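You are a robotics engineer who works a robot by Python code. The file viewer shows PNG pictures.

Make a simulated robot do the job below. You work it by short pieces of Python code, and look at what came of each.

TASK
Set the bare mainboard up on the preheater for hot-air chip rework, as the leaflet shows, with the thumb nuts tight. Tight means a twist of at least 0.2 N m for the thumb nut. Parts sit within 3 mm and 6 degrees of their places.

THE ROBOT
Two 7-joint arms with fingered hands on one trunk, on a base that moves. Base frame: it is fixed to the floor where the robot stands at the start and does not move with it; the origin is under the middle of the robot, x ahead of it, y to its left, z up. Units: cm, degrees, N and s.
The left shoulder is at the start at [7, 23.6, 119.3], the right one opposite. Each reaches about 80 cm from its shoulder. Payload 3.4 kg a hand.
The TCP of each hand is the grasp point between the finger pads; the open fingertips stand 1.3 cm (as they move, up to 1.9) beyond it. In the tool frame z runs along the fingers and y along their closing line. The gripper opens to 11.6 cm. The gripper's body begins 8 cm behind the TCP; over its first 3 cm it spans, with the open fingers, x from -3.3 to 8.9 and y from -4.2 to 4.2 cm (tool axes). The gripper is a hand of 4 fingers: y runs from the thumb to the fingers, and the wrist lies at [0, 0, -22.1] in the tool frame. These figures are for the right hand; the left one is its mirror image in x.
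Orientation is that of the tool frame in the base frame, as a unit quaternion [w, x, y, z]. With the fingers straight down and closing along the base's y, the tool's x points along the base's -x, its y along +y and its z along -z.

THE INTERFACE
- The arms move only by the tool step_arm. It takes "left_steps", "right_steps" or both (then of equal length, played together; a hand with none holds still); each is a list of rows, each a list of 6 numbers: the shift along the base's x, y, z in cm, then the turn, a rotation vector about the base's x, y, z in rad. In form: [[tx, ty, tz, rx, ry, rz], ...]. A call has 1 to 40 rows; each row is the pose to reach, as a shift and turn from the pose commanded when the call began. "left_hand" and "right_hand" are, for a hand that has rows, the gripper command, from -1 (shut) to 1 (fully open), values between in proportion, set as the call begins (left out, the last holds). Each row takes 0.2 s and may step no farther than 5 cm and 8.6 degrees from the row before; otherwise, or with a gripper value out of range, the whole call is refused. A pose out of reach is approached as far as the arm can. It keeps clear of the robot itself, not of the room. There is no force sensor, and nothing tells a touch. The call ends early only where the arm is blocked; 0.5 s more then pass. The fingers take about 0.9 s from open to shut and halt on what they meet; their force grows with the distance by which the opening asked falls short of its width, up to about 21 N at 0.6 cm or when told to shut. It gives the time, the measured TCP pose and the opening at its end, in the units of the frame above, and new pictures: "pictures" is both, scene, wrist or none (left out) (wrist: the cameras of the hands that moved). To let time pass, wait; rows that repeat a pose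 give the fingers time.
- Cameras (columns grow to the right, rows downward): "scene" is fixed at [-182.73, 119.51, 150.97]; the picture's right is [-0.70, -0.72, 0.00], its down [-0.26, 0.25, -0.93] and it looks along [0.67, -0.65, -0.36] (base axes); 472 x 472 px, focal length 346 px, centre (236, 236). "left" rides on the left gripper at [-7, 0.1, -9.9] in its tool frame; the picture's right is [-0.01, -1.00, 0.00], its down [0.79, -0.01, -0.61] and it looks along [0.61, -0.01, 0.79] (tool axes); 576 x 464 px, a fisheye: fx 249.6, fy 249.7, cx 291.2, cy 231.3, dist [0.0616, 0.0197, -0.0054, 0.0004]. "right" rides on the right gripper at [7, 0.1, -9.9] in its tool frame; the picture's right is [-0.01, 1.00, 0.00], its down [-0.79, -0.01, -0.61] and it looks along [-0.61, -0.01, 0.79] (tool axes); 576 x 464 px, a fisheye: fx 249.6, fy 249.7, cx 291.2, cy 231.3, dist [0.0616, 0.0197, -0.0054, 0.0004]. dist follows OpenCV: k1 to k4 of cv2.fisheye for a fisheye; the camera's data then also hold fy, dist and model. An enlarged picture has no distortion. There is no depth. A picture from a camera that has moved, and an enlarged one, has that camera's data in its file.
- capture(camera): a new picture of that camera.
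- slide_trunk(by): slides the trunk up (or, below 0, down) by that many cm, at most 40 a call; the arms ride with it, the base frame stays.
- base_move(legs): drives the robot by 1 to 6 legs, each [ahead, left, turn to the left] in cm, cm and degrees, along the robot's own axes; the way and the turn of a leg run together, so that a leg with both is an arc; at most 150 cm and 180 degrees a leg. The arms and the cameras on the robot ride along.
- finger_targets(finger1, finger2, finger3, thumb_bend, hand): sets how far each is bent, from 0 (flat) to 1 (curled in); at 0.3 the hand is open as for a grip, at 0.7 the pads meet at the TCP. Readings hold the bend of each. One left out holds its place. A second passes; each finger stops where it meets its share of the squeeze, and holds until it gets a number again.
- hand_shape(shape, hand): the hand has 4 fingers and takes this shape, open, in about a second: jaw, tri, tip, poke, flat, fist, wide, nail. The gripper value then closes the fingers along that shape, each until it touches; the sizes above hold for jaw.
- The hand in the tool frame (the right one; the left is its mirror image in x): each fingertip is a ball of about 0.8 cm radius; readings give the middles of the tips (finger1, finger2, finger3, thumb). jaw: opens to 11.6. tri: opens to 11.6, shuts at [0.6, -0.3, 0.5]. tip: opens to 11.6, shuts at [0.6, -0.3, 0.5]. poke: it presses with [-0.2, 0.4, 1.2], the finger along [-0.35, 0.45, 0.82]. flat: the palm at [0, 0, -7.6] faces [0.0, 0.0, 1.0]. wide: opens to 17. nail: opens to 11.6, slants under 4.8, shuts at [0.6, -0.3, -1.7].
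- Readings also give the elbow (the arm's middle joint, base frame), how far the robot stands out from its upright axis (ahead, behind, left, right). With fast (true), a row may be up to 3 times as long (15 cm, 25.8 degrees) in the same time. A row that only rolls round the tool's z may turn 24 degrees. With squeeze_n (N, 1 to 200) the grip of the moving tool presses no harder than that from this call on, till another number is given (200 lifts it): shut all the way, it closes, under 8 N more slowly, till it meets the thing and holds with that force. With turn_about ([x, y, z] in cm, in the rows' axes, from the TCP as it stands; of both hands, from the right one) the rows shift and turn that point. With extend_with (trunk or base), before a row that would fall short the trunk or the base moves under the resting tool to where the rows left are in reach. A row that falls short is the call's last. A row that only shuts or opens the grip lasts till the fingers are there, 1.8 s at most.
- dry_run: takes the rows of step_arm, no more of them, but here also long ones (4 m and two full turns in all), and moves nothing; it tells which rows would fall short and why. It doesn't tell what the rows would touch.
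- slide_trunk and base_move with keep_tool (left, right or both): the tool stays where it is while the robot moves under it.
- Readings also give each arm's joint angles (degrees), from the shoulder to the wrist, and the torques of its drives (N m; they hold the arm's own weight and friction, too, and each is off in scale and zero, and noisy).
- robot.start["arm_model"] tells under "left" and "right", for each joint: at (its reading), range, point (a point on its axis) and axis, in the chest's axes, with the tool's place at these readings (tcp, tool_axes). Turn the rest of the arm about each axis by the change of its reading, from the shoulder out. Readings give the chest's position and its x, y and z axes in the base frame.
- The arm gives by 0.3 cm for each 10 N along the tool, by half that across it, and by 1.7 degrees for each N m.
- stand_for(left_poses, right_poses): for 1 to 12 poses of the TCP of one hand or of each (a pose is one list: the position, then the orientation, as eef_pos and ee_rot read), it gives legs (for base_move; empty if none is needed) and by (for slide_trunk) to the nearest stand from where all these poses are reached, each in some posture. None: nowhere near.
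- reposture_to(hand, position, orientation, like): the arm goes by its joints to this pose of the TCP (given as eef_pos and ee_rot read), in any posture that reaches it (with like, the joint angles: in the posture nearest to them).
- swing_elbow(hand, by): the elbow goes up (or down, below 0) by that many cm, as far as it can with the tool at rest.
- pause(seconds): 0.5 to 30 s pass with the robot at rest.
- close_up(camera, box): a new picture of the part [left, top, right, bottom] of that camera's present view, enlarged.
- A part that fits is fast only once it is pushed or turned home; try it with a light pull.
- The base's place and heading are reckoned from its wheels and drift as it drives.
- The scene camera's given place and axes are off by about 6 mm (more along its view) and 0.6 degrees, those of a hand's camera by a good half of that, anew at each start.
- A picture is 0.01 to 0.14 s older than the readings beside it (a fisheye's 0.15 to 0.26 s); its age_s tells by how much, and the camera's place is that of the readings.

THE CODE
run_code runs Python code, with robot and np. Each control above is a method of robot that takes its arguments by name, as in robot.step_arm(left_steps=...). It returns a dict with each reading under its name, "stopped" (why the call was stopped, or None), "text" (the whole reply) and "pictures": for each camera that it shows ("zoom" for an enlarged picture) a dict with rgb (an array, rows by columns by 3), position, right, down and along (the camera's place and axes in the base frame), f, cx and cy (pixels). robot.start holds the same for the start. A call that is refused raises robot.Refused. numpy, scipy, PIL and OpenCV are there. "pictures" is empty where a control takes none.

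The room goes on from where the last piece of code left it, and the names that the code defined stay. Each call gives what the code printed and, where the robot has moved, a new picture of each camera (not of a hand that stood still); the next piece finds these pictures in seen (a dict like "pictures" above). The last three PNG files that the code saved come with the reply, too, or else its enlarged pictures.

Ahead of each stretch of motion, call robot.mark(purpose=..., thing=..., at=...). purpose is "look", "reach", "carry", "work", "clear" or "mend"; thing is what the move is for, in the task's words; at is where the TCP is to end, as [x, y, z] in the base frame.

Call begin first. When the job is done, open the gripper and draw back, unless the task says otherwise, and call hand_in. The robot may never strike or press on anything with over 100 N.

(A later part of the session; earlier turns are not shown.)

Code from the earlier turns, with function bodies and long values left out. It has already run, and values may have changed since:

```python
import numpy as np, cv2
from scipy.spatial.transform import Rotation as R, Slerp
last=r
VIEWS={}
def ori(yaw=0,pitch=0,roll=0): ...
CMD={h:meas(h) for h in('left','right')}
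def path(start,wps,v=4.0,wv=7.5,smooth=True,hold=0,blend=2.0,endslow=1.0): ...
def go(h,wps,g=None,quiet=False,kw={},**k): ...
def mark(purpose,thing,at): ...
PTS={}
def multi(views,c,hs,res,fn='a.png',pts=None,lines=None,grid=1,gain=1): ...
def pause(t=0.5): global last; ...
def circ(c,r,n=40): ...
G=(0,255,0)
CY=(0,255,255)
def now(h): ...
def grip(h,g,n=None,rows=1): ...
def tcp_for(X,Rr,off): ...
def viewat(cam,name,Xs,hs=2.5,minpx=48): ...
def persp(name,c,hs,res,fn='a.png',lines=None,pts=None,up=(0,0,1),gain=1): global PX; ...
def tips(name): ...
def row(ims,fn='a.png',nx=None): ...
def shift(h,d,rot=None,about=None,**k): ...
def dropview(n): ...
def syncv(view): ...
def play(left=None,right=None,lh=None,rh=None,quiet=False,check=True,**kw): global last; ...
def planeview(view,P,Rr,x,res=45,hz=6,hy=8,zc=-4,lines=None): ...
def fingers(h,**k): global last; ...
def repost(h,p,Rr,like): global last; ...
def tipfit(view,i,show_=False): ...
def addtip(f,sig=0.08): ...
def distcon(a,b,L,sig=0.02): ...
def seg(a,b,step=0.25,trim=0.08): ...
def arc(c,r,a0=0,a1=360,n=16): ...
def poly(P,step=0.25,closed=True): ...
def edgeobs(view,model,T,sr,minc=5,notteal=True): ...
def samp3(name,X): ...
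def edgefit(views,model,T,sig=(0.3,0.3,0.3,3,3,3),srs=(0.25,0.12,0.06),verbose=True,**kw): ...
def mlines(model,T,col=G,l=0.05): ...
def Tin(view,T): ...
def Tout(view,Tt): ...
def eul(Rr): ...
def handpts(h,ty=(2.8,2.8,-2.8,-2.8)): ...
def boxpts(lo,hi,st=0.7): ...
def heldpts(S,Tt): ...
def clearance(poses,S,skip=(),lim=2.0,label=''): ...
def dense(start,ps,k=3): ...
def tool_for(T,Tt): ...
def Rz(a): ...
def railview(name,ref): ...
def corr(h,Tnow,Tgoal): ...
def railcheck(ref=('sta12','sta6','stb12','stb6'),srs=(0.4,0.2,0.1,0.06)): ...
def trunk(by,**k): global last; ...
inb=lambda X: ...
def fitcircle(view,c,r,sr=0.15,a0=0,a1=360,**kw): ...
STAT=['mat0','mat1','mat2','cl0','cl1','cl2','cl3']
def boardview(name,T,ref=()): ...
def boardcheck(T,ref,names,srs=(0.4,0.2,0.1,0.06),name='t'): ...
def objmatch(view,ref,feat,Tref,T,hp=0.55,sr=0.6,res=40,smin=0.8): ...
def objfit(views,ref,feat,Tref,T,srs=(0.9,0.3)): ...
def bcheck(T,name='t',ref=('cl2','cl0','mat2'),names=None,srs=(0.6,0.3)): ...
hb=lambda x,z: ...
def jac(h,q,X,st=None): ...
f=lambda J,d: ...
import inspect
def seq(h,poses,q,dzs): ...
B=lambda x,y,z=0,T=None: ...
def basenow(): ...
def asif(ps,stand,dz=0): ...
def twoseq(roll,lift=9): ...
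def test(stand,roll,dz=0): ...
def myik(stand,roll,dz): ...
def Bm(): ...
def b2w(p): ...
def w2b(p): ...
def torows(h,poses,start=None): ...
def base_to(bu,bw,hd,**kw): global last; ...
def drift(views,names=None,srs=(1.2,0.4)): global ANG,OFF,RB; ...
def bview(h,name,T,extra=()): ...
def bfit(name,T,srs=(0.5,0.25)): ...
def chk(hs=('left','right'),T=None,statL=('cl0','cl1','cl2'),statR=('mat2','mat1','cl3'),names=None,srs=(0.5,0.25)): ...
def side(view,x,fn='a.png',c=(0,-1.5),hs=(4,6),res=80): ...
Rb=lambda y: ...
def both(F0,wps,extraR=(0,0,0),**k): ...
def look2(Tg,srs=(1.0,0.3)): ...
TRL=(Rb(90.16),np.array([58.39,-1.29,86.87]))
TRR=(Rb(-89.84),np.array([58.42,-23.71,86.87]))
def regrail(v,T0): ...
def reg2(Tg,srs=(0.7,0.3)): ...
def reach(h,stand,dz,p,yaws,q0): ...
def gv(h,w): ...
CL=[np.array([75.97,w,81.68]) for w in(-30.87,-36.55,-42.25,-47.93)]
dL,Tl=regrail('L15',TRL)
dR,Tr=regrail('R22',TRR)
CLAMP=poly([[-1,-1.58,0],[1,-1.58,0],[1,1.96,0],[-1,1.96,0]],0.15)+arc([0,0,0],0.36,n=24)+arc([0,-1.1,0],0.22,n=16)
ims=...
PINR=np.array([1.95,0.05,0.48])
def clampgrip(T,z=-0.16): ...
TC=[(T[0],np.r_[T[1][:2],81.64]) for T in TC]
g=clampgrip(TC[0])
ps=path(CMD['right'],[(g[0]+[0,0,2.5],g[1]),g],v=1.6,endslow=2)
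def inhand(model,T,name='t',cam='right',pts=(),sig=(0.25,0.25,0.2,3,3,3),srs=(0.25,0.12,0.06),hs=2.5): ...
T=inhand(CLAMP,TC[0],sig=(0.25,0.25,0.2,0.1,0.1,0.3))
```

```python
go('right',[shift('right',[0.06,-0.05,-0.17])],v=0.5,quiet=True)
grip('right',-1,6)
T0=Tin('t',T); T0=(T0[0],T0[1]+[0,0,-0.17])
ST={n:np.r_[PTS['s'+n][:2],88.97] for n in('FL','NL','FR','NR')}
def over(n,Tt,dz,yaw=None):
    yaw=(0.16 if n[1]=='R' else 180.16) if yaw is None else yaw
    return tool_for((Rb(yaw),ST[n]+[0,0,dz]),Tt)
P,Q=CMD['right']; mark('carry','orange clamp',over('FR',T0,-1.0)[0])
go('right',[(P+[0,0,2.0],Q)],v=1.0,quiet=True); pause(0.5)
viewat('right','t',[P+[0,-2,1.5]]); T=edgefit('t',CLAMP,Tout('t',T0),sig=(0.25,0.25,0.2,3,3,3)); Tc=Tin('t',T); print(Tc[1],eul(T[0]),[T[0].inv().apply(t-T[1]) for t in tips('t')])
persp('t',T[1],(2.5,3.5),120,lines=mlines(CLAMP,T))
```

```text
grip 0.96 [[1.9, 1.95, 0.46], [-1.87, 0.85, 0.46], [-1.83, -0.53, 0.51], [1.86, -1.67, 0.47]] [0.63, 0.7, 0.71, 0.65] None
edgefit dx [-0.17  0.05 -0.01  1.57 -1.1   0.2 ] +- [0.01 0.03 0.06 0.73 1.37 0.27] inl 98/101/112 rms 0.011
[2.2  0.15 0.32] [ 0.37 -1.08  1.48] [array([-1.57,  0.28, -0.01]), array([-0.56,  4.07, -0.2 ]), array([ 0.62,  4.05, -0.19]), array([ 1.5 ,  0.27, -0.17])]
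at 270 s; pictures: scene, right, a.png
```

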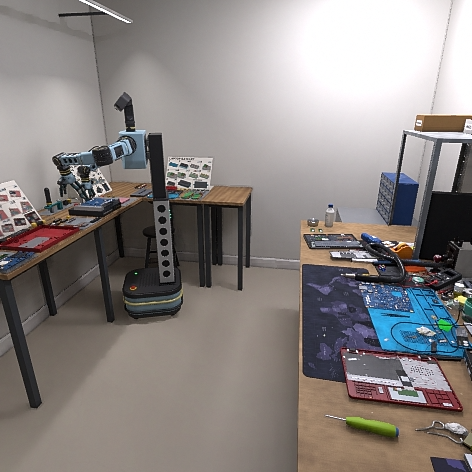

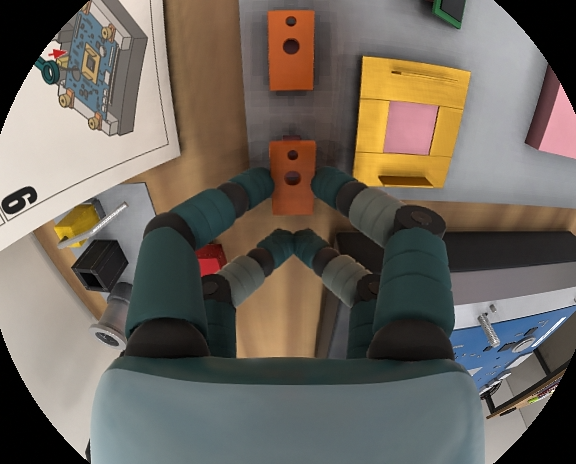

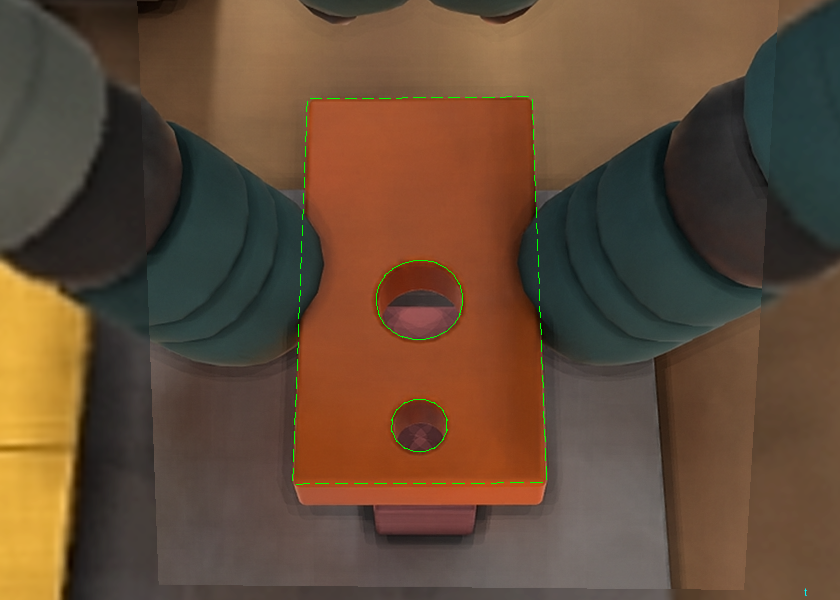

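```python
def tri_stud(n,picks):
    pass
def hoverfit(n,Tt,name='t',cam='right'):
    TR_=TRR if n[1]=='R' else TRL; other={'FR':'NR','NR':'FR','FL':'NL','NL':'FL'}[n]
    P,Q=now(cam); Tg=Tout((P,Q),Tt); u=ST[n][0]; w=ST[n][1]; s=-1 if n[1]=='R' else 1
    viewat(cam,name,[Tg[1],ST[other],[u,w+s*1.2,87],[58.4,w,87],[68,w,87],[49,w,87]],hs=2.6)
    d,Tr=regrail(name,TR_); VIEWS[name]['d']=np.r_[-d,0,0,0]
    T=edgefit(name,CLAMP,Tout(name,Tt),sig=(0.15,0.15,0.1,2,2,2),srs=(0.15,0.08,0.05)); 
    print('clamp hole rel. stud',T[1]-ST[n],eul(T[0]),'in tool',Tin(name,T)[1])
    row([persp(name,T[1],(2.4,2.6),110,fn=None,lines=mlines(CLAMP,T)+[(circ(ST[n],0.21),CY),(circ(ST[n]+[0,s*1.1,-2.1],0.15),CY)]),persp(name,ST[other],(1.2,1.2),220,fn=None,lines=[(circ(ST[other],0.21),G)])])
    return T
Tc=(R.from_rotvec((Tc[0]*T0[0].inv()).as_rotvec()*0.6)*T0[0],Tc[1])
h1=over('FR',Tc,0.95); P,Q=CMD['right']
ps=path(CMD['right'],[(np.r_[P[:2]+[-1.5,0],89],Q),(h1[0]+[3,-1.5,2.0],h1[1]),(h1[0]+[0,0,1.5],h1[1]),h1],v=2.6,blend=1.0,endslow=2)
clearance(dense(ps) if False else ps,handpts('right',(1.8,0.8,-0.8,-1.8)),label='R')
play(right=ps); pause(0.5)
T=hoverfit('FR',Tc)
```

```text
R clearances (cm,row): {'pre': (1.13, 0), 'sFR': (0.7, 10), 'railR': (1.52, 10)}
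t=272.4 right: p=[ 63.94 -21.45  90.24] ypr=[90.22 -1.13  0.45] dcmd=[-0.17 -0.03  0.04] drot=[ 0.05 -0.02  0.07] w=0.96 q=[49.8, 45.9, -76.5, 120.4, -121.3, 90.5, 92.1] tq=[8.94, 1.7, 4.88, 1.84, 0.0, -0.16, -0.16] stop=None
edgefit dx [-0.01  0.11  0.08 -0.09 -0.03  0.07] +- [0.01 0.   0.01 0.09 0.09 0.04] inl 144/156/200 rms 0.009
edgefit dx [-0.    0.01 -0.01  0.8   0.21  0.05] +- [0.01 0.02 0.05 0.97 1.73 0.35] inl 70/77/112 rms 0.009
clamp hole rel. stud [0.   0.15 1.  ] [0.28 0.16 1.1 ] in tool [2.19 0.15 0.33]
at 273 s; pictures: scene, right, a.png
```

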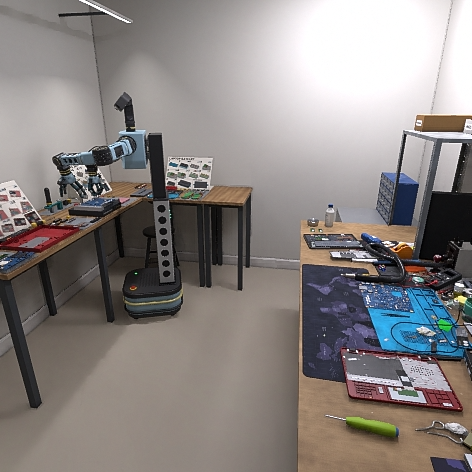

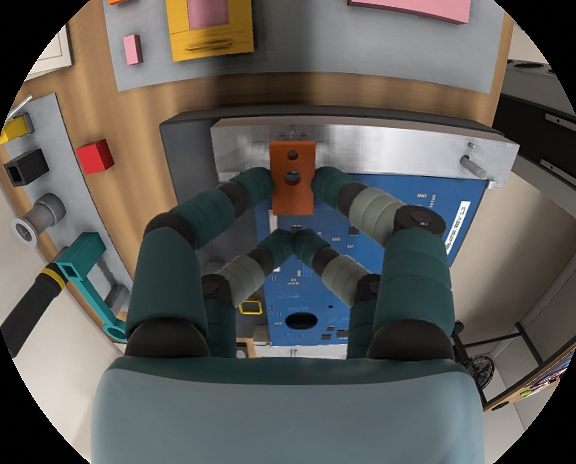

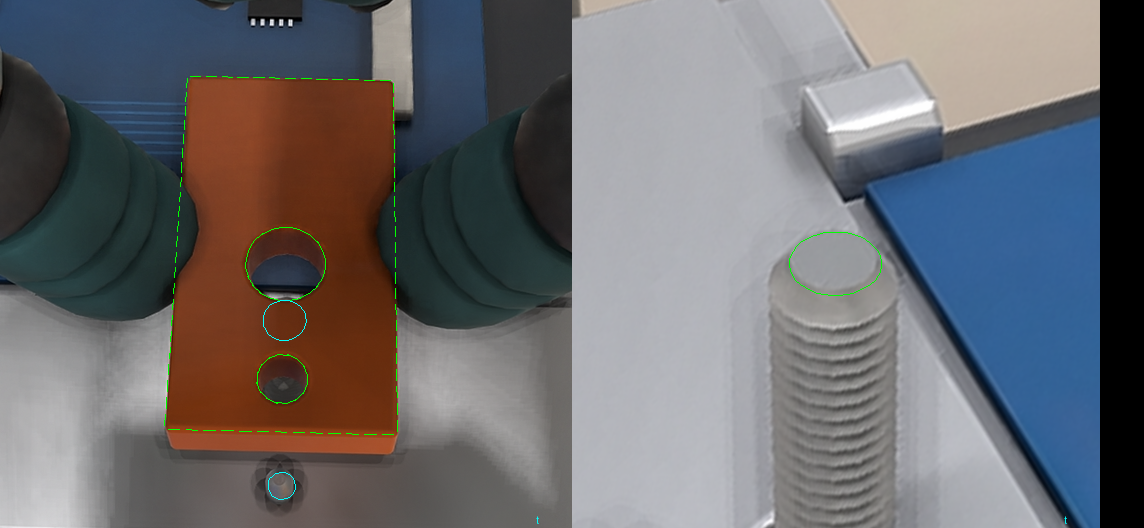

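```python
def insert(n,T,top=88.0):
    d=ST[n]-T[1]; P,Q=CMD['right']; yaw=(0.16 if n[1]=='R' else 180.16); dy=(yaw-eul(T[0])[0]+180)%360-180
    a=shift('right',[d[0],d[1],-0.25],rot=[0,0,dy],about=P+Q.apply(Tin('t',T)[1])); b=(a[0]+[0,0,top-T[1][2]+0.25],a[1])
    ps=path(CMD['right'],[a],v=0.2)+path(a,[b],v=0.4)
    play(right=ps); pause(0.5)
insert('FR',T)
T=hoverfit('FR',Tc)
```

```text
t=275.2 right: p=[ 64.02 -21.61  88.43] ypr=[90.32 -1.03  0.5 ] dcmd=[-0.09 -0.04  0.21] drot=[0.15 0.04 0.29] w=1.0 q=[49.4, 46.0, -79.1, 118.6, -122.9, 87.4, 91.6] tq=[9.17, 2.67, 4.84, 1.81, -0.03, -0.02, -0.14] stop=None
edgefit dx [-0.1  -0.07  0.05 -0.11 -0.03  0.15] +- [0.01 0.   0.01 0.09 0.09 0.04] inl 143/154/200 rms 0.011
edgefit dx [-0.    0.    0.02  1.28 -0.14  0.03] +- [0.01 0.02 0.05 0.88 1.76 0.34] inl 83/83/112 rms 0.012
clamp hole rel. stud [ 0.05 -0.05 -0.89] [ 0.39 -0.14  1.57] in tool [2.19 0.15 0.3 ]
at 276 s; pictures: scene, right, a.png
```

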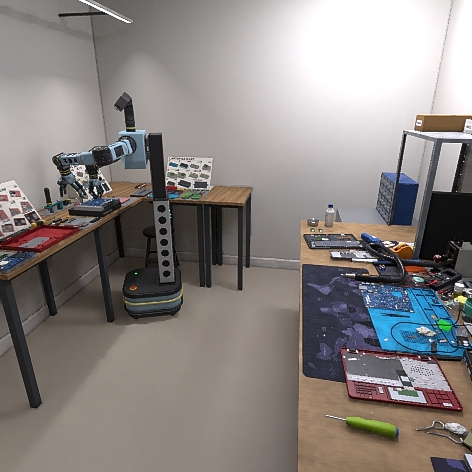

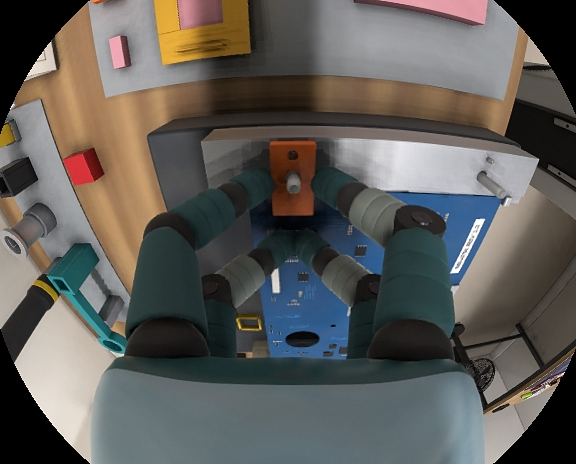

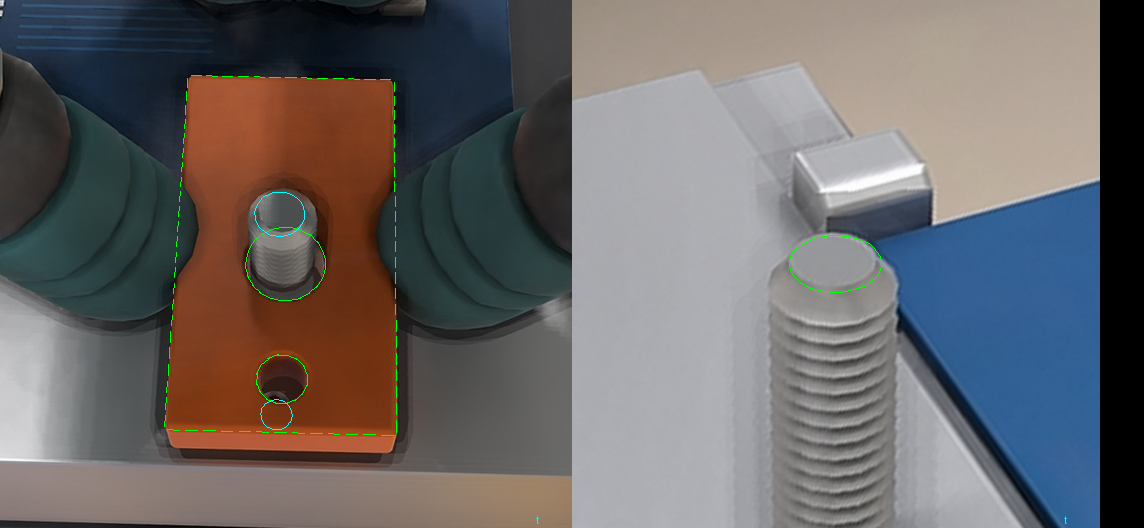

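```python
P,Q=CMD['right']; mark('clear','orange clamp',P+[0,0,3])
play(right=[(P-[0,0,0.08],Q)]*2+path((P-[0,0,0.08],Q),[(P+[0,0,2.8],Q)],v=1.2),rh=gv('right',3.2)); pause(0.5)
def seated(n,name='t',cam='right'):
    Tg=(Rb(0.16 if n[1]=='R' else 180.16),np.r_[ST[n][:2],87.42]); TR_=TRR if n[1]=='R' else TRL; w=ST[n][1]
    viewat(cam,name,[Tg[1],[58.4,w,87],[68,w,87],[49,w,87]],hs=2.6); d,Tr=regrail(name,TR_); VIEWS[name]['d']=np.r_[-d,0,0,0]
    T=edgefit(name,CLAMP,Tg,sig=(0.1,0.1,0.4,3,3,3),srs=(0.25,0.1,0.05)); print('clamp',n,T[1]-Tg[1],eul(T[0]))
    return persp(name,T[1],(2.4,2.6),130,lines=mlines(CLAMP,T))
seated('FR')
```

```text
t=278.4 right: p=[ 64.   -21.67  91.16] ypr=[90.32 -1.03  0.5 ] dcmd=[-0.11 -0.1   0.14] drot=[0.15 0.04 0.29] w=3.18 q=[51.4, 47.0, -76.9, 121.8, -119.8, 90.8, 92.6] tq=[9.99, 1.73, 5.06, 2.36, 0.09, 0.03, -0.11] stop=None
edgefit dx [ 0.08 -0.05 -0.02 -0.1  -0.04 -0.08] +- [0.01 0.   0.01 0.09 0.09 0.04] inl 143/154/200 rms 0.010
edgefit dx [-0.03 -0.06  0.04  2.55 -0.16 -0.36] +- [0.   0.02 0.06 1.06 2.33 0.28] inl 97/100/112 rms 0.009
clamp FR [-0.03 -0.06  0.04] [-0.2  -0.16  2.55]
at 279 s; pictures: scene, right, a.png
```

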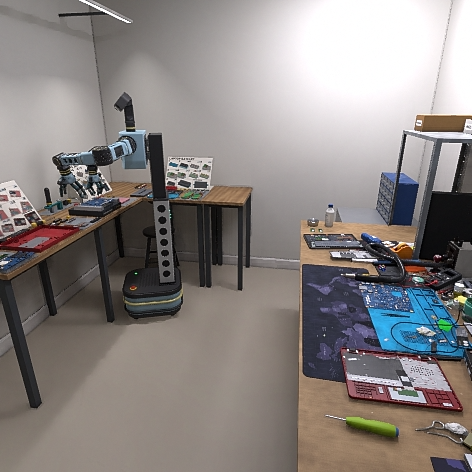

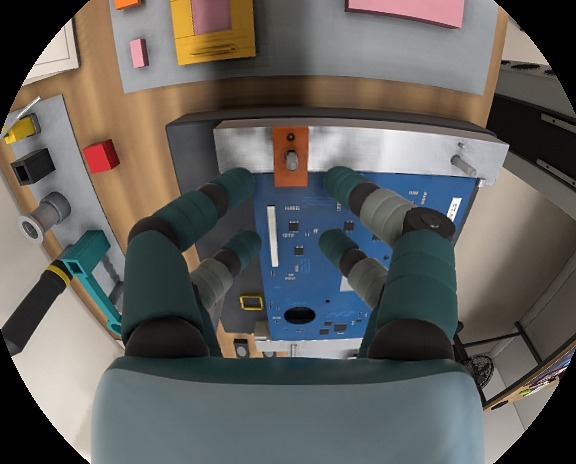

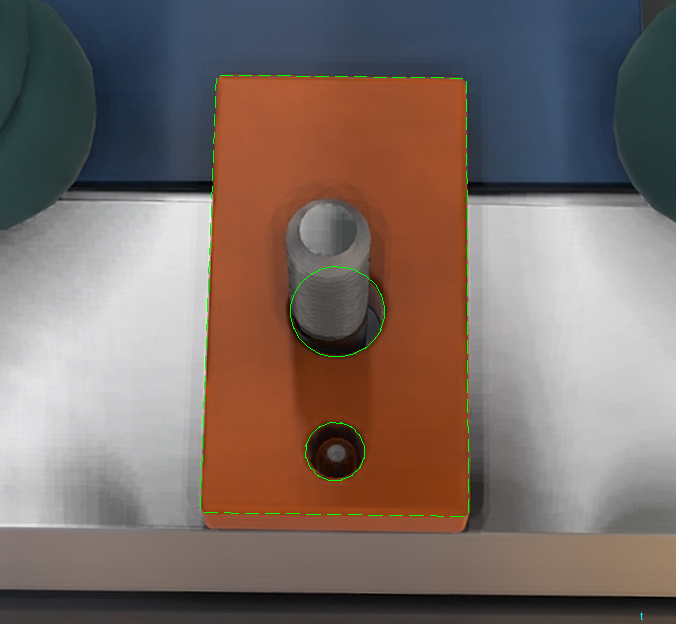

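```python
def pickclamp(i,via):
    g=clampgrip(TC[i],z=-0.22); mark('reach','orange clamp',g[0])
    ps=path(CMD['right'],via+[(g[0]+[0,0,3.5],g[1]),g],v=3.2,blend=1.5,endslow=2)
    clearance(ps,handpts('right',(2.4,2.4,-2.4,-2.4)),label='R',lim=1.2)
    play(right=ps); pause(0.5)
    T=inhand(CLAMP,TC[i],sig=(0.25,0.25,0.2,0.1,0.1,0.3)); tp=np.array([T[0].inv().apply(t-T[1]) for t in tips('t')]); m=(tp[0]+tp[3])/2; print('pinch centre in clamp',m)
    e=np.array([0,0.24,-0.16])-m; assert np.abs(e).max()<0.45
    Tt=Tin('t',T)
    if abs(e[2])>0.09 or np.abs(e[:2]).max()>0.2:
        go('right',[shift('right',e)],v=0.5,quiet=True); Tt=(Tt[0],Tt[1]-CMD['right'][1].inv().apply(e))
    grip('right',-1,6); assert abs(last['right_fingertips'][0][1]-last['right_fingertips'][3][1])>2.7
    return (Tt[0],np.r_[Tt[1][0],Tt[1][1]*0.5+0.07,Tt[1][2]])
syncv('t')
P,Q=CMD['right']
Tc=pickclamp(1,[(np.array([70,-27,91.5]),ori(90))])
h1=over('NR',Tc,1.0); P,Q=CMD['right']; mark('carry','orange clamp',h1[0]-[0,0,2])
ps=path(CMD['right'],[(P+[0,0,3],Q),(np.array([70,-32,89]),Q),(h1[0]+[4,-4,2.0],h1[1]),(h1[0]+[0,0,1.6],h1[1]),h1],v=3.0,blend=1.0,endslow=2)
clearance(ps,handpts('right',(1.8,0.8,-0.8,-1.8)),label='R',lim=1.2)
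play(right=ps); pause(0.5)
T=hoverfit('NR',Tc)
```

```text
sync right [ 64.01 -21.58  91.1 ] [90.11 -0.98  0.41] d [-0.1  -0.01  0.08] [ 0.2  -0.06  0.08]
R clearances (cm,row): {'table': (0.55, 10)}
t=281.6 right: p=[ 76.15 -34.5   81.94] ypr=[90.11 -0.46  0.15] dcmd=[ 0.1  -0.13  0.04] drot=[-0.46  0.15  0.01] w=3.2 q=[44.6, 59.7, -74.9, 97.3, -116.2, 69.2, 60.4] tq=[9.22, 4.35, 5.5, 1.61, -0.05, -0.19, -0.11] stop=None
edgefit dx [-0.01 -0.15 -0.04  0.02 -0.    0.  ] +- [0.   0.02 0.04 0.1  0.1  0.2 ] inl 112/112/112 rms 0.012
pinch centre in clamp [ 0.29  0.33 -0.21]
grip 1.29 [[1.87, 1.7, 0.41], [-1.93, 0.72, 0.49], [-1.95, -0.98, 0.38], [1.89, -1.81, 0.48]] [0.64, 0.71, 0.69, 0.64] None
R clearances (cm,row): {'sNR': (0.81, 13)}
t=287.6 right: p=[ 53.08 -21.53  90.39] ypr=[90.21 -0.72  0.4 ] dcmd=[0.05 0.01 0.09] drot=[-0.24  0.34  0.1 ] w=1.2 q=[43.0, 42.7, -83.0, 135.6, -131.7, 96.1, 109.4] tq=[6.92, 2.1, 3.98, 2.55, -0.03, -0.16, -0.14] stop=None
edgefit dx [ 0.11 -0.02  0.04 -0.14 -0.01  0.  ] +- [0.01 0.01 0.01 0.09 0.1  0.05] inl 122/146/200 rms 0.011
edgefit dx [0.04 0.04 0.02 1.14 0.29 0.07] +- [0.01 0.03 0.05 0.7  1.24 0.32] inl 72/87/112 rms 0.009
clamp hole rel. stud [0.05 0.1  1.04] [0.27 0.56 0.92] in tool [2.08 0.03 0.32]
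at 288 s; pictures: scene, right, a.png
```

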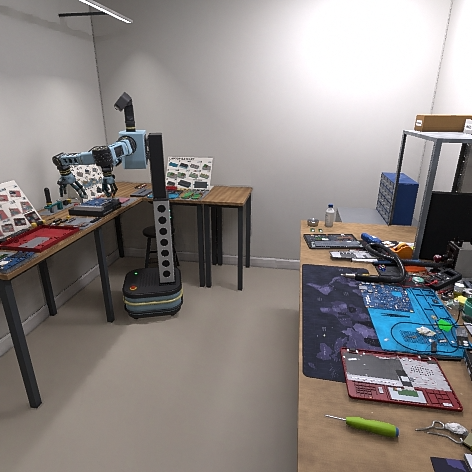

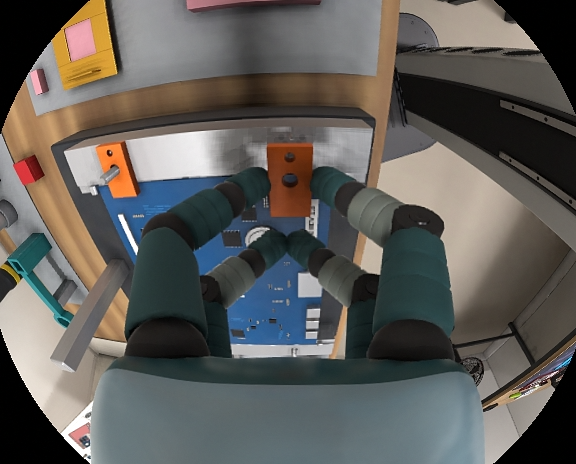

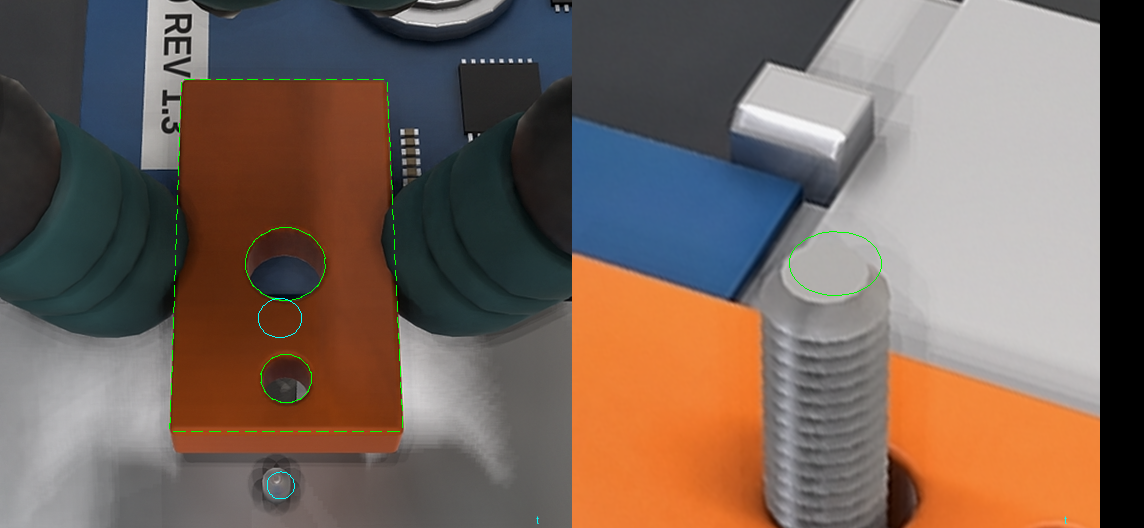

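```python
def putclamp(n,T,Tc):
    insert(n,T); T=hoverfit(n,Tc); e=T[1]-ST[n]
    assert np.hypot(e[0],e[1])<0.12 and e[2]<-0.7 and max(abs(x) for x in eul(T[0])[1:])<5,'not on'
    P,Q=CMD['right']; mark('clear','orange clamp',P+[0,0,3])
    play(right=[(P-[0,0,0.05],Q)]*2+path((P-[0,0,0.05],Q),[(P+[0,0,2.8],Q)],v=1.2),rh=gv('right',3.2)); pause(0.5)
    seated(n)
putclamp('NR',T,Tc)
```

```text
t=290.4 right: p=[ 52.95 -21.75  88.26] ypr=[90.21 -0.72  0.4 ] dcmd=[-0.04 -0.12 -0.03] drot=[-0.24  0.34  0.21] w=1.2 q=[42.7, 43.1, -85.8, 133.5, -133.9, 92.8, 109.0] tq=[6.72, 1.41, 4.0, 2.78, -0.11, 0.01, -0.15] stop=None
edgefit dx [ 0.17  0.08 -0.02 -0.13 -0.   -0.03] +- [0.01 0.01 0.01 0.09 0.09 0.05] inl 124/142/200 rms 0.011
edgefit dx [ 0.    0.08  0.04  0.4   0.1  -0.17] +- [0.01 0.02 0.05 0.64 1.16 0.3 ] inl 88/100/112 rms 0.013
clamp hole rel. stud [-0.07 -0.02 -0.92] [-0.07  0.36  0.23] in tool [2.04 0.06 0.31]
t=293.7 right: p=[ 53.09 -21.73  91.21] ypr=[90.21 -0.57  0.35] dcmd=[ 0.11 -0.1   0.12] drot=[-0.08  0.29  0.21] w=3.34 q=[44.5, 43.1, -83.1, 136.9, -130.1, 96.6, 110.4] tq=[7.41, 1.97, 4.03, 3.5, 0.04, -0.05, -0.14] stop=None
edgefit dx [ 0.06  0.03  0.04 -0.1  -0.   -0.08] +- [0.01 0.01 0.01 0.09 0.09 0.04] inl 127/144/200 rms 0.009
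edgefit dx [-0.01 -0.02 -0.07  2.16 -0.32  3.2 ] +- [0.   0.02 0.06 1.   2.28 0.28] inl 98/100/112 rms 0.009
clamp NR [-0.01 -0.02 -0.07] [ 3.36 -0.38  2.14]
at 294 s; pictures: scene, right, a.png
```

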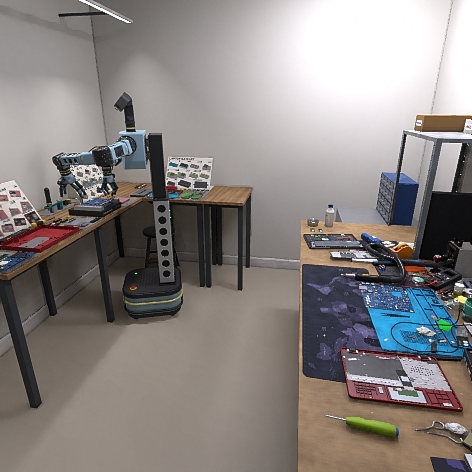

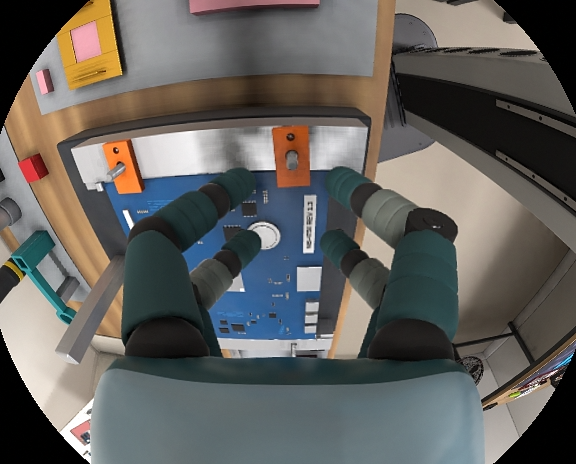

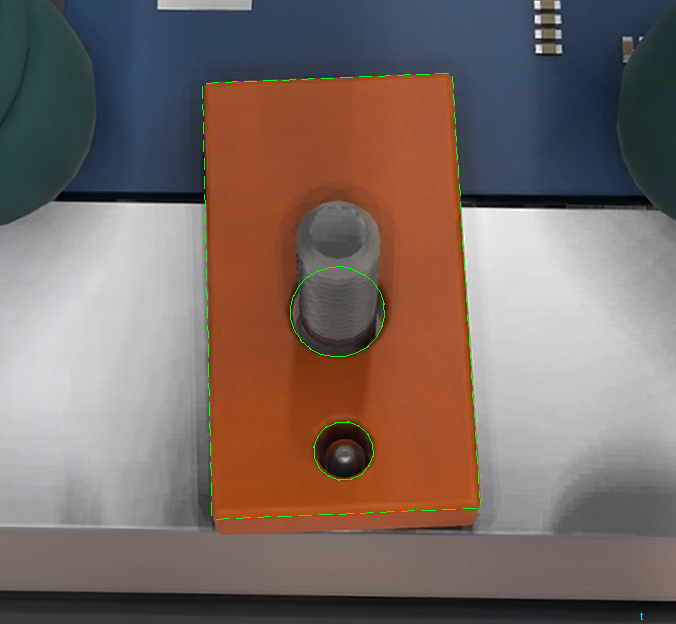

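```python
syncv('t')
Tc=pickclamp(2,[(np.array([58,-27,91.5]),ori(90)),(np.array([72,-37,88.5]),ori(90))])
h1=over('FL',Tc,1.0); P,Q=CMD['right']; mark('carry','orange clamp',h1[0]-[0,0,2])
ps=path(CMD['right'],[(P+[0,0,2.5],Q),(np.array([69,-34,90.5]),ori(130)),(np.array([61,-22,92.5]),ori(185)),(np.array([60.5,-8,92.5]),ori(245)),(h1[0]+[0,0,1.6],h1[1]),h1],v=3.0,wv=8.2,blend=1.2,endslow=2)
print(len(ps)); clearance(ps,handpts('right',(1.8,0.8,-0.8,-1.8)),label='R',lim=2)
play(right=ps); pause(0.5)
T=hoverfit('FL',Tc)
```

```text
sync right [ 53.1  -21.56  90.94] [90.01 -0.55  0.29] d [ 0.12  0.08 -0.14] [-0.07  0.23  0.02]
R clearances (cm,row): {'table': (0.55, 13)}
t=297.4 right: p=[ 75.85 -40.33  82.13] ypr=[90.21  0.1  -0.2 ] dcmd=[-0.19 -0.25  0.23] drot=[ 0.11 -0.2   0.11] w=3.34 q=[43.3, 69.3, -76.6, 99.8, -112.7, 62.8, 54.9] tq=[8.02, 6.12, 5.46, 1.45, -0.01, -0.12, -0.09] stop=None
edgefit dx [-0.   -0.03 -0.04  0.02  0.   -0.01] +- [0.01 0.02 0.04 0.1  0.1  0.21] inl 112/112/112 rms 0.010
pinch centre in clamp [-0.08  0.19 -0.06]
grip 1.45 [[1.8, 1.77, 0.46], [-1.85, 0.94, 0.39], [-1.91, -0.89, 0.37], [1.77, -1.72, 0.53]] [0.63, 0.69, 0.7, 0.63] None
27
R clearances (cm,row): {'table': (1.21, 0), 'sFR': (1.76, 11), 'sFL': (0.73, 26), 'railL': (1.51, 26)}
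right hand would fall short: row 25, 26, 27 (row 25: joint 5, 6, 7 at its end (1 is at the shoulder); short by 0.2 cm and 77.0 degrees; another posture of the arm reaches the last pose; with extend_with the robot looks for a place from which the rows are in reach)
right fingertips at the last pose, as now bent (base frame): [[54.3, 36.7, 89.9], [55.8, 33.1, 90.0], [54.3, 32.0, 90.0], [51.5, 34.5, 89.9]]
Traceback (most recent call last):
  File "code151", line 6, in <module>
    play(right=ps); pause(0.5)
    ~~~~^^^^^^^^^^
  File "code42", line 15, in play
    if 'every row is in reach' not in t: print(t); raise RuntimeError('not in reach; nothing moved')
                                                   ^^^^^^^^^^^^^^^^^^^^^^^^^^^^^^^^^^^^^^^^^^^^^^^^^
RuntimeError: not in reach; nothing moved
at 300 s; pictures: scene, right, 1854_zoom.png
```

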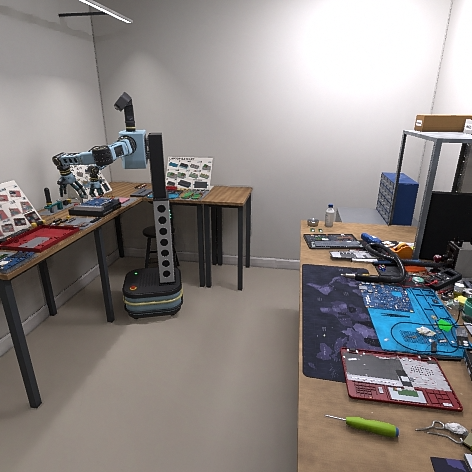

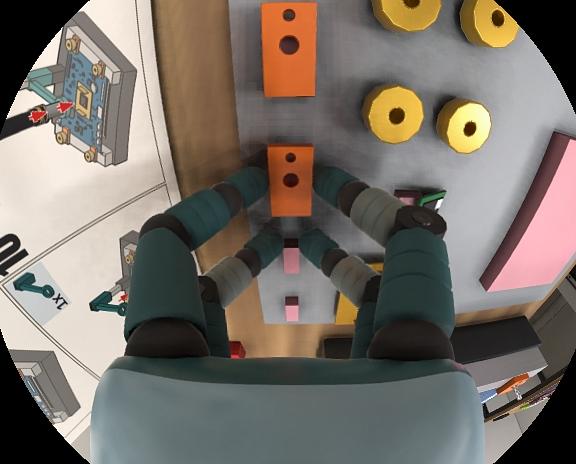

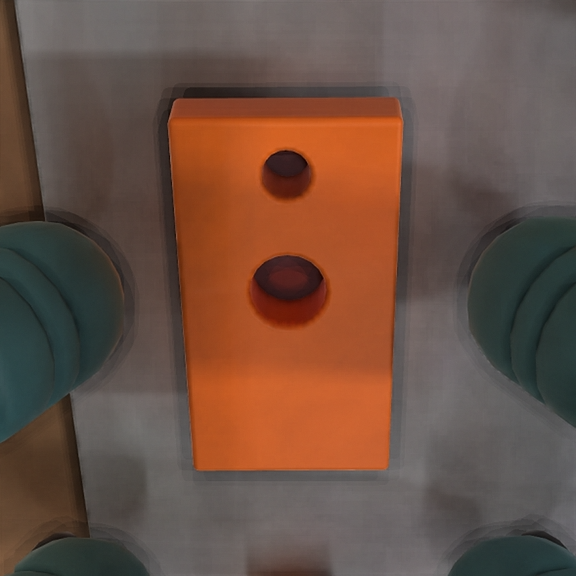

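```python
def torows(h,poses,start=None):
    p0,R0=CMD[h] if start is None else start; out=[]; prev=np.zeros(3)
    for p,q in poses:
        r=(q*R0.inv()).as_rotvec(); a=np.linalg.norm(r); ax=r/a if a>1e-9 else (prev/np.linalg.norm(prev) if np.linalg.norm(prev)>0 else np.array([0,0,1.]))
        r=min((ax*(a+2*np.pi*k) for k in(-2,-1,0,1,2)),key=lambda c:np.linalg.norm(c-prev)); prev=r
        out.append([float(x) for x in np.r_[Bm()@(p-p0),Bm()@r]])
    return out
play(right=ps); pause(0.5)
T=hoverfit('FL',Tc)
```

```text
t=305.6 right: p=[63.7  -3.55 90.39] ypr=[-89.94  -0.2   -0.62] dcmd=[-0.11 -0.17  0.17] drot=[ 0.22  0.2  -0.09] w=1.08 q=[68.5, 10.7, -91.5, 87.0, -110.5, 83.2, -81.4] tq=[12.23, -1.5, 5.7, 0.98, -0.04, -0.24, -0.11] stop=None
edgefit dx [-0.25  0.04  0.09  0.12 -0.03  0.17] +- [0.01 0.   0.01 0.09 0.09 0.04] inl 147/157/200 rms 0.010
edgefit dx [-0.09 -0.04 -0.06  0.05 -0.54 -0.02] +- [0.01 0.03 0.05 1.24 1.77 0.4 ] inl 60/63/112 rms 0.008
clamp hole rel. stud [-0.06 -0.12  1.13] [-179.97    0.37   -0.15] in tool [ 2.09 -0.    0.32]
at 306 s; pictures: scene, right, a.png
```

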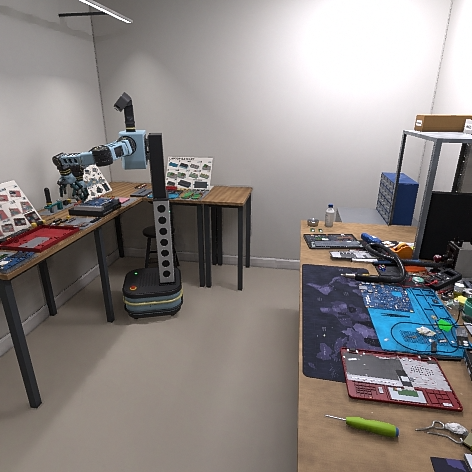

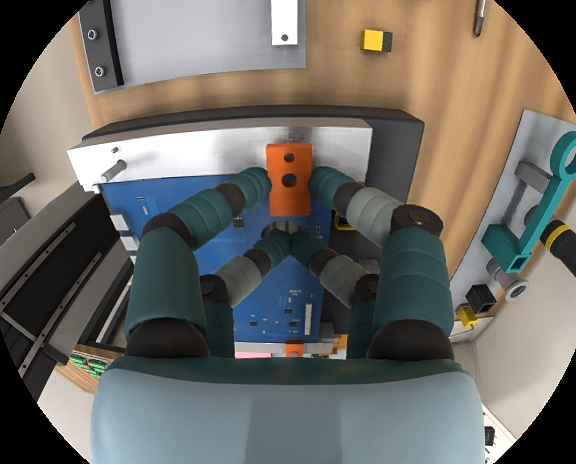

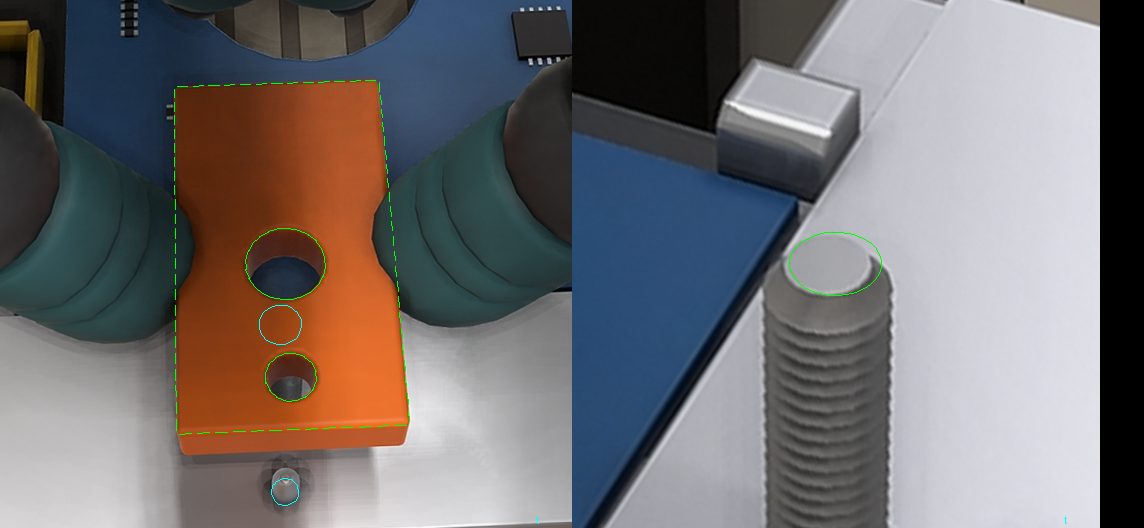

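```python
ST['FL']=np.array([63.93,-1.28,88.97]); ST['NL']=np.array([52.92,-1.30,88.97])
putclamp('FL',T,Tc)
```

```text
t=308.2 right: p=[63.84 -3.39 88.49] ypr=[-89.79  -0.25  -0.51] dcmd=[-0.07 -0.11  0.37] drot=[ 0.28  0.09 -0.07] w=1.09 q=[66.9, 9.8, -93.0, 84.2, -111.8, 80.9, -82.5] tq=[11.22, 0.15, 5.01, 0.87, -0.02, -0.09, -0.15] stop=None
edgefit dx [-0.29  0.12  0.    0.13 -0.01  0.24] +- [0.01 0.01 0.01 0.09 0.09 0.05] inl 138/148/200 rms 0.009
edgefit dx [-0.11 -0.03 -0.06 -0.06 -0.25  0.13] +- [0.01 0.03 0.06 1.46 1.67 0.45] inl 69/74/112 rms 0.013
clamp hole rel. stud [ 0.02 -0.01 -0.98] [-179.73    0.02   -0.17] in tool [ 2.1  -0.02  0.31]
t=311.4 right: p=[63.96 -3.37 91.17] ypr=[-89.89   0.01  -0.51] dcmd=[ 0.05 -0.08  0.25] drot=[ 0.02  0.09 -0.17] w=3.23 q=[69.3, 10.7, -91.2, 87.1, -109.7, 83.8, -81.5] tq=[12.93, -1.37, 6.22, 1.03, 0.12, -0.11, -0.18] stop=None
edgefit dx [-0.25  0.15 -0.03  0.14 -0.03  0.17] +- [0.01 0.01 0.01 0.09 0.09 0.05] inl 143/153/200 rms 0.012
edgefit dx [ 0.01  0.1   0.   -1.65  0.24  0.04] +- [0.01 0.02 0.07 1.99 2.49 0.41] inl 65/82/112 rms 0.011
clamp FL [0.01 0.1  0.  ] [-179.81   -0.25    1.65]
at 312 s; pictures: scene, right, a.png
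```

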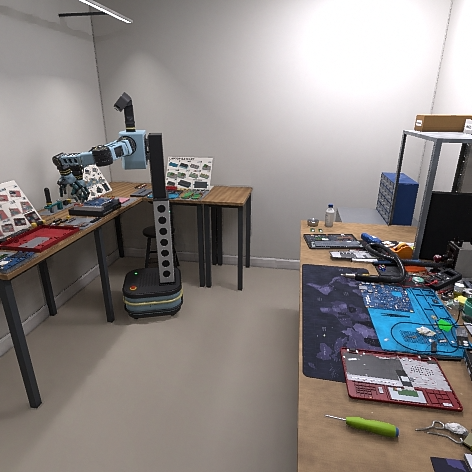

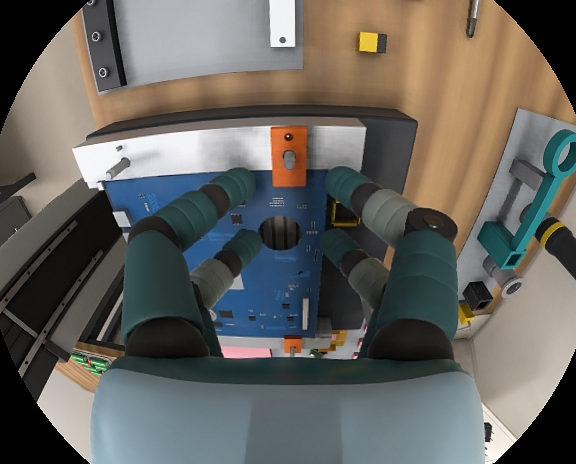

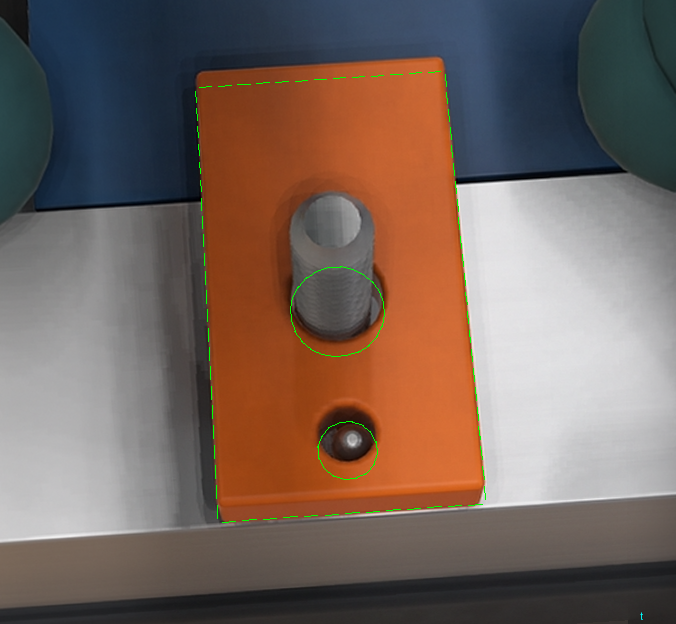

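```python
syncv('t')
Tc=pickclamp(3,[(np.array([60.5,-8,92.5]),ori(245)),(np.array([61,-22,92.5]),ori(185)),(np.array([69,-36,90.5]),ori(130))]) if False else None
def pickclamp2(i,via):
    global path
    p0=path; path=lambda s,w,**k:p0(s,w,**{**k,'wv':8.2})
    try: return pickclamp(i,via)
    finally: path=p0
Tc=pickclamp2(3,[(np.array([60.5,-8,92.5]),ori(245)),(np.array([61,-22,92.5]),ori(185)),(np.array([69,-36,90.5]),ori(130))])
h1=over('NL',Tc,1.0); P,Q=CMD['right']; mark('carry','orange clamp',h1[0]-[0,0,2])
ps=path(CMD['right'],[(P+[0,0,2.5],Q),(np.array([68,-36,90.5]),ori(135)),(np.array([60,-22,92.5]),ori(190)),(np.array([55,-8,92.5]),ori(248)),(h1[0]+[0,0,1.6],h1[1]),h1],v=3.0,wv=8.2,blend=1.2,endslow=2)
print(len(ps)); clearance(ps,handpts('right',(1.8,0.8,-0.8,-1.8)),label='R',lim=2)
play(right=ps); pause(0.5)
T=hoverfit('NL',Tc)
```

```text
sync right [64.03 -3.38 91.06] [-89.98  -0.17  -0.72] d [ 0.12 -0.09  0.13] [ 0.2   0.3  -0.26]
R clearances (cm,row): {'table': (0.55, 26)}
t=317.6 right: p=[ 75.85 -46.02  82.07] ypr=[90.31  0.3   0.41] dcmd=[-0.21 -0.25  0.17] drot=[0.3  0.41 0.21] w=3.23 q=[42.0, 76.5, -77.2, 98.7, -107.0, 58.5, 46.5] tq=[6.92, 6.88, 4.87, 0.49, -0.01, -0.19, -0.06] stop=None
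edgefit dx [ 0.02  0.07 -0.04  0.02  0.   -0.01] +- [0.01 0.02 0.04 0.1  0.1  0.21] inl 112/112/112 rms 0.010
pinch centre in clamp [-0.13  0.34 -0.09]
grip 1.21 [[1.95, 1.84, 0.42], [-1.87, 0.71, 0.5], [-1.93, -0.69, 0.37], [1.75, -1.77, 0.51]] [0.63, 0.7, 0.7, 0.64] None
27
R clearances (cm,row): {'table': (1.31, 0), 'sFR': (1.74, 12), 'sNL': (0.85, 26), 'railL': (1.61, 26)}
t=326.1 right: p=[52.64 -3.61 90.33] ypr=[-89.63   0.41  -0.05] dcmd=[-0.27 -0.1   0.01] drot=[-0.17  0.24  0.22] w=1.2 q=[65.0, 5.1, -95.5, 99.6, -115.8, 87.3, -62.9] tq=[10.24, -1.7, 5.87, 2.2, 0.01, -0.18, -0.08] stop=None
edgefit dx [-0.22 -0.02  0.02  0.13  0.03  0.11] +- [0.01 0.01 0.01 0.09 0.1  0.05] inl 124/148/200 rms 0.010
edgefit dx [ 0.02 -0.03  0.02 -1.7  -0.25  0.26] +- [0.01 0.02 0.05 0.96 1.66 0.35] inl 74/75/112 rms 0.008
clamp hole rel. stud [-0.12 -0.1   1.  ] [-179.56    0.02    1.95] in tool [2.18 0.03 0.32]
at 327 s; pictures: scene, right, a.png
```

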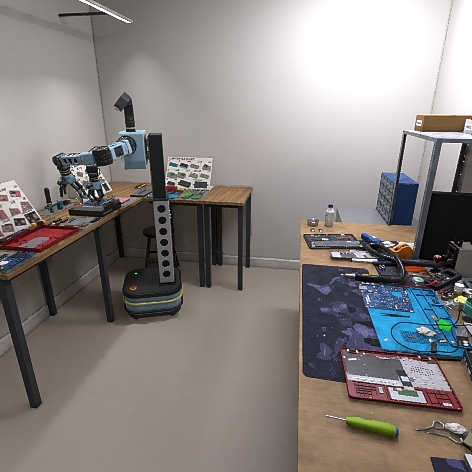

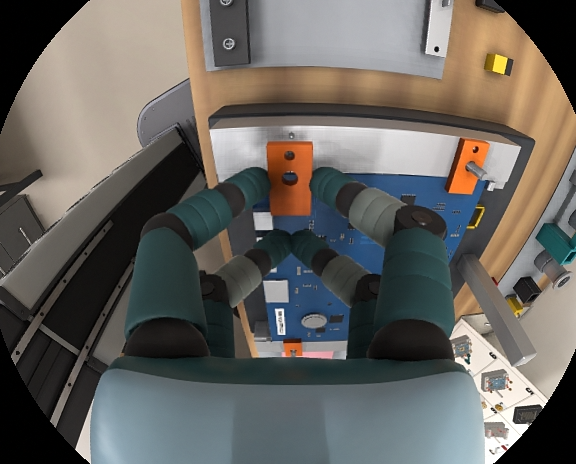

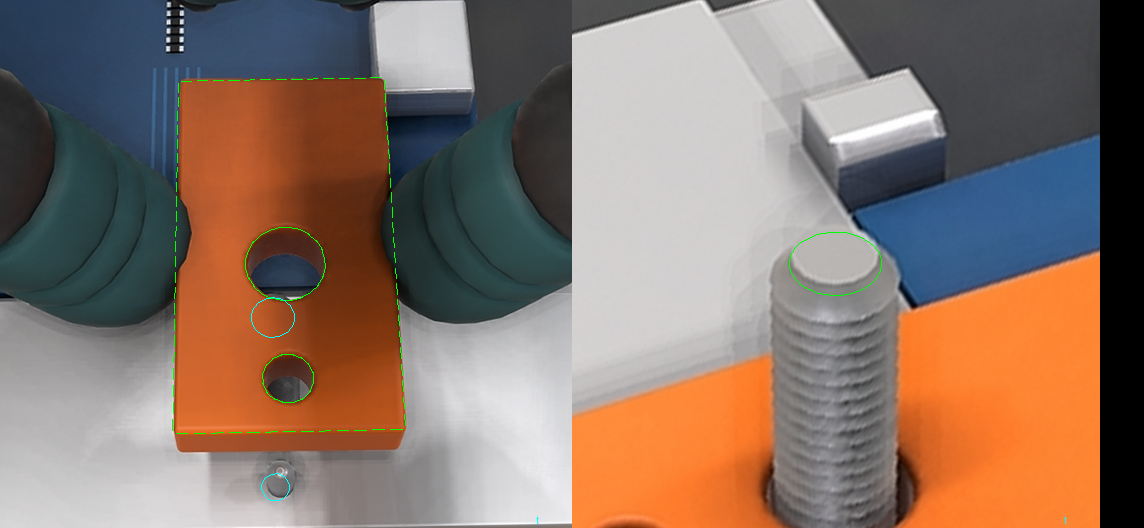

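```python
ST['NL']=np.array([52.89,-1.32,88.97]); n='NL'
insert(n,T,top=88.55); T=hoverfit(n,Tc); e=T[1]-ST[n]
assert np.hypot(e[0],e[1])<0.12 and e[2]<-0.25
P,Q=CMD['right']; mark('clear','orange clamp',P+[0,0,3])
play(right=[(P,Q)]*2+path((P,Q),[(P+[0,0,2.4],Q)],v=1.2),rh=gv('right',3.2)); pause(0.5)
seated(n)
```

```text
t=328.5 right: p=[52.82 -3.46 89.  ] ypr=[-89.64   0.46   0.11] dcmd=[-0.18 -0.03  0.1 ] drot=[-0.22  0.09  0.5 ] w=1.2 q=[64.1, 4.8, -96.8, 97.8, -116.9, 85.7, -63.6] tq=[9.73, -2.49, 5.6, 1.6, 0.01, -0.2, -0.16] stop=None
edgefit dx [-0.16  0.06 -0.06  0.11  0.03  0.16] +- [0.01 0.01 0.01 0.09 0.09 0.04] inl 128/145/200 rms 0.010
edgefit dx [ 0.03 -0.02  0.03 -2.22 -0.52  0.36] +- [0.01 0.02 0.05 0.81 1.64 0.57] inl 76/79/112 rms 0.011
clamp hole rel. stud [ 0.02  0.03 -0.39] [-179.4     0.26    2.59] in tool [2.18 0.04 0.31]
t=331.6 right: p=[52.74 -3.66 91.26] ypr=[-89.63   0.41  -0.05] dcmd=[-0.26 -0.23 -0.04] drot=[-0.17  0.24  0.5 ] w=3.24 q=[66.0, 5.3, -94.8, 100.3, -114.7, 88.1, -62.8] tq=[10.89, -1.64, 6.19, 1.64, 0.12, -0.09, -0.15] stop=None
edgefit dx [-0.17  0.09 -0.03  0.12  0.03  0.16] +- [0.01 0.01 0.01 0.09 0.09 0.04] inl 124/145/200 rms 0.009
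edgefit dx [ 0.03 -0.01  0.06 -1.77 -0.02  0.19] +- [0.01 0.02 0.06 0.89 1.87 0.35] inl 94/96/112 rms 0.009
clamp NL [ 0.03 -0.01  0.06] [-179.65    0.01    1.77]
at 332 s; pictures: scene, right, a.png
```

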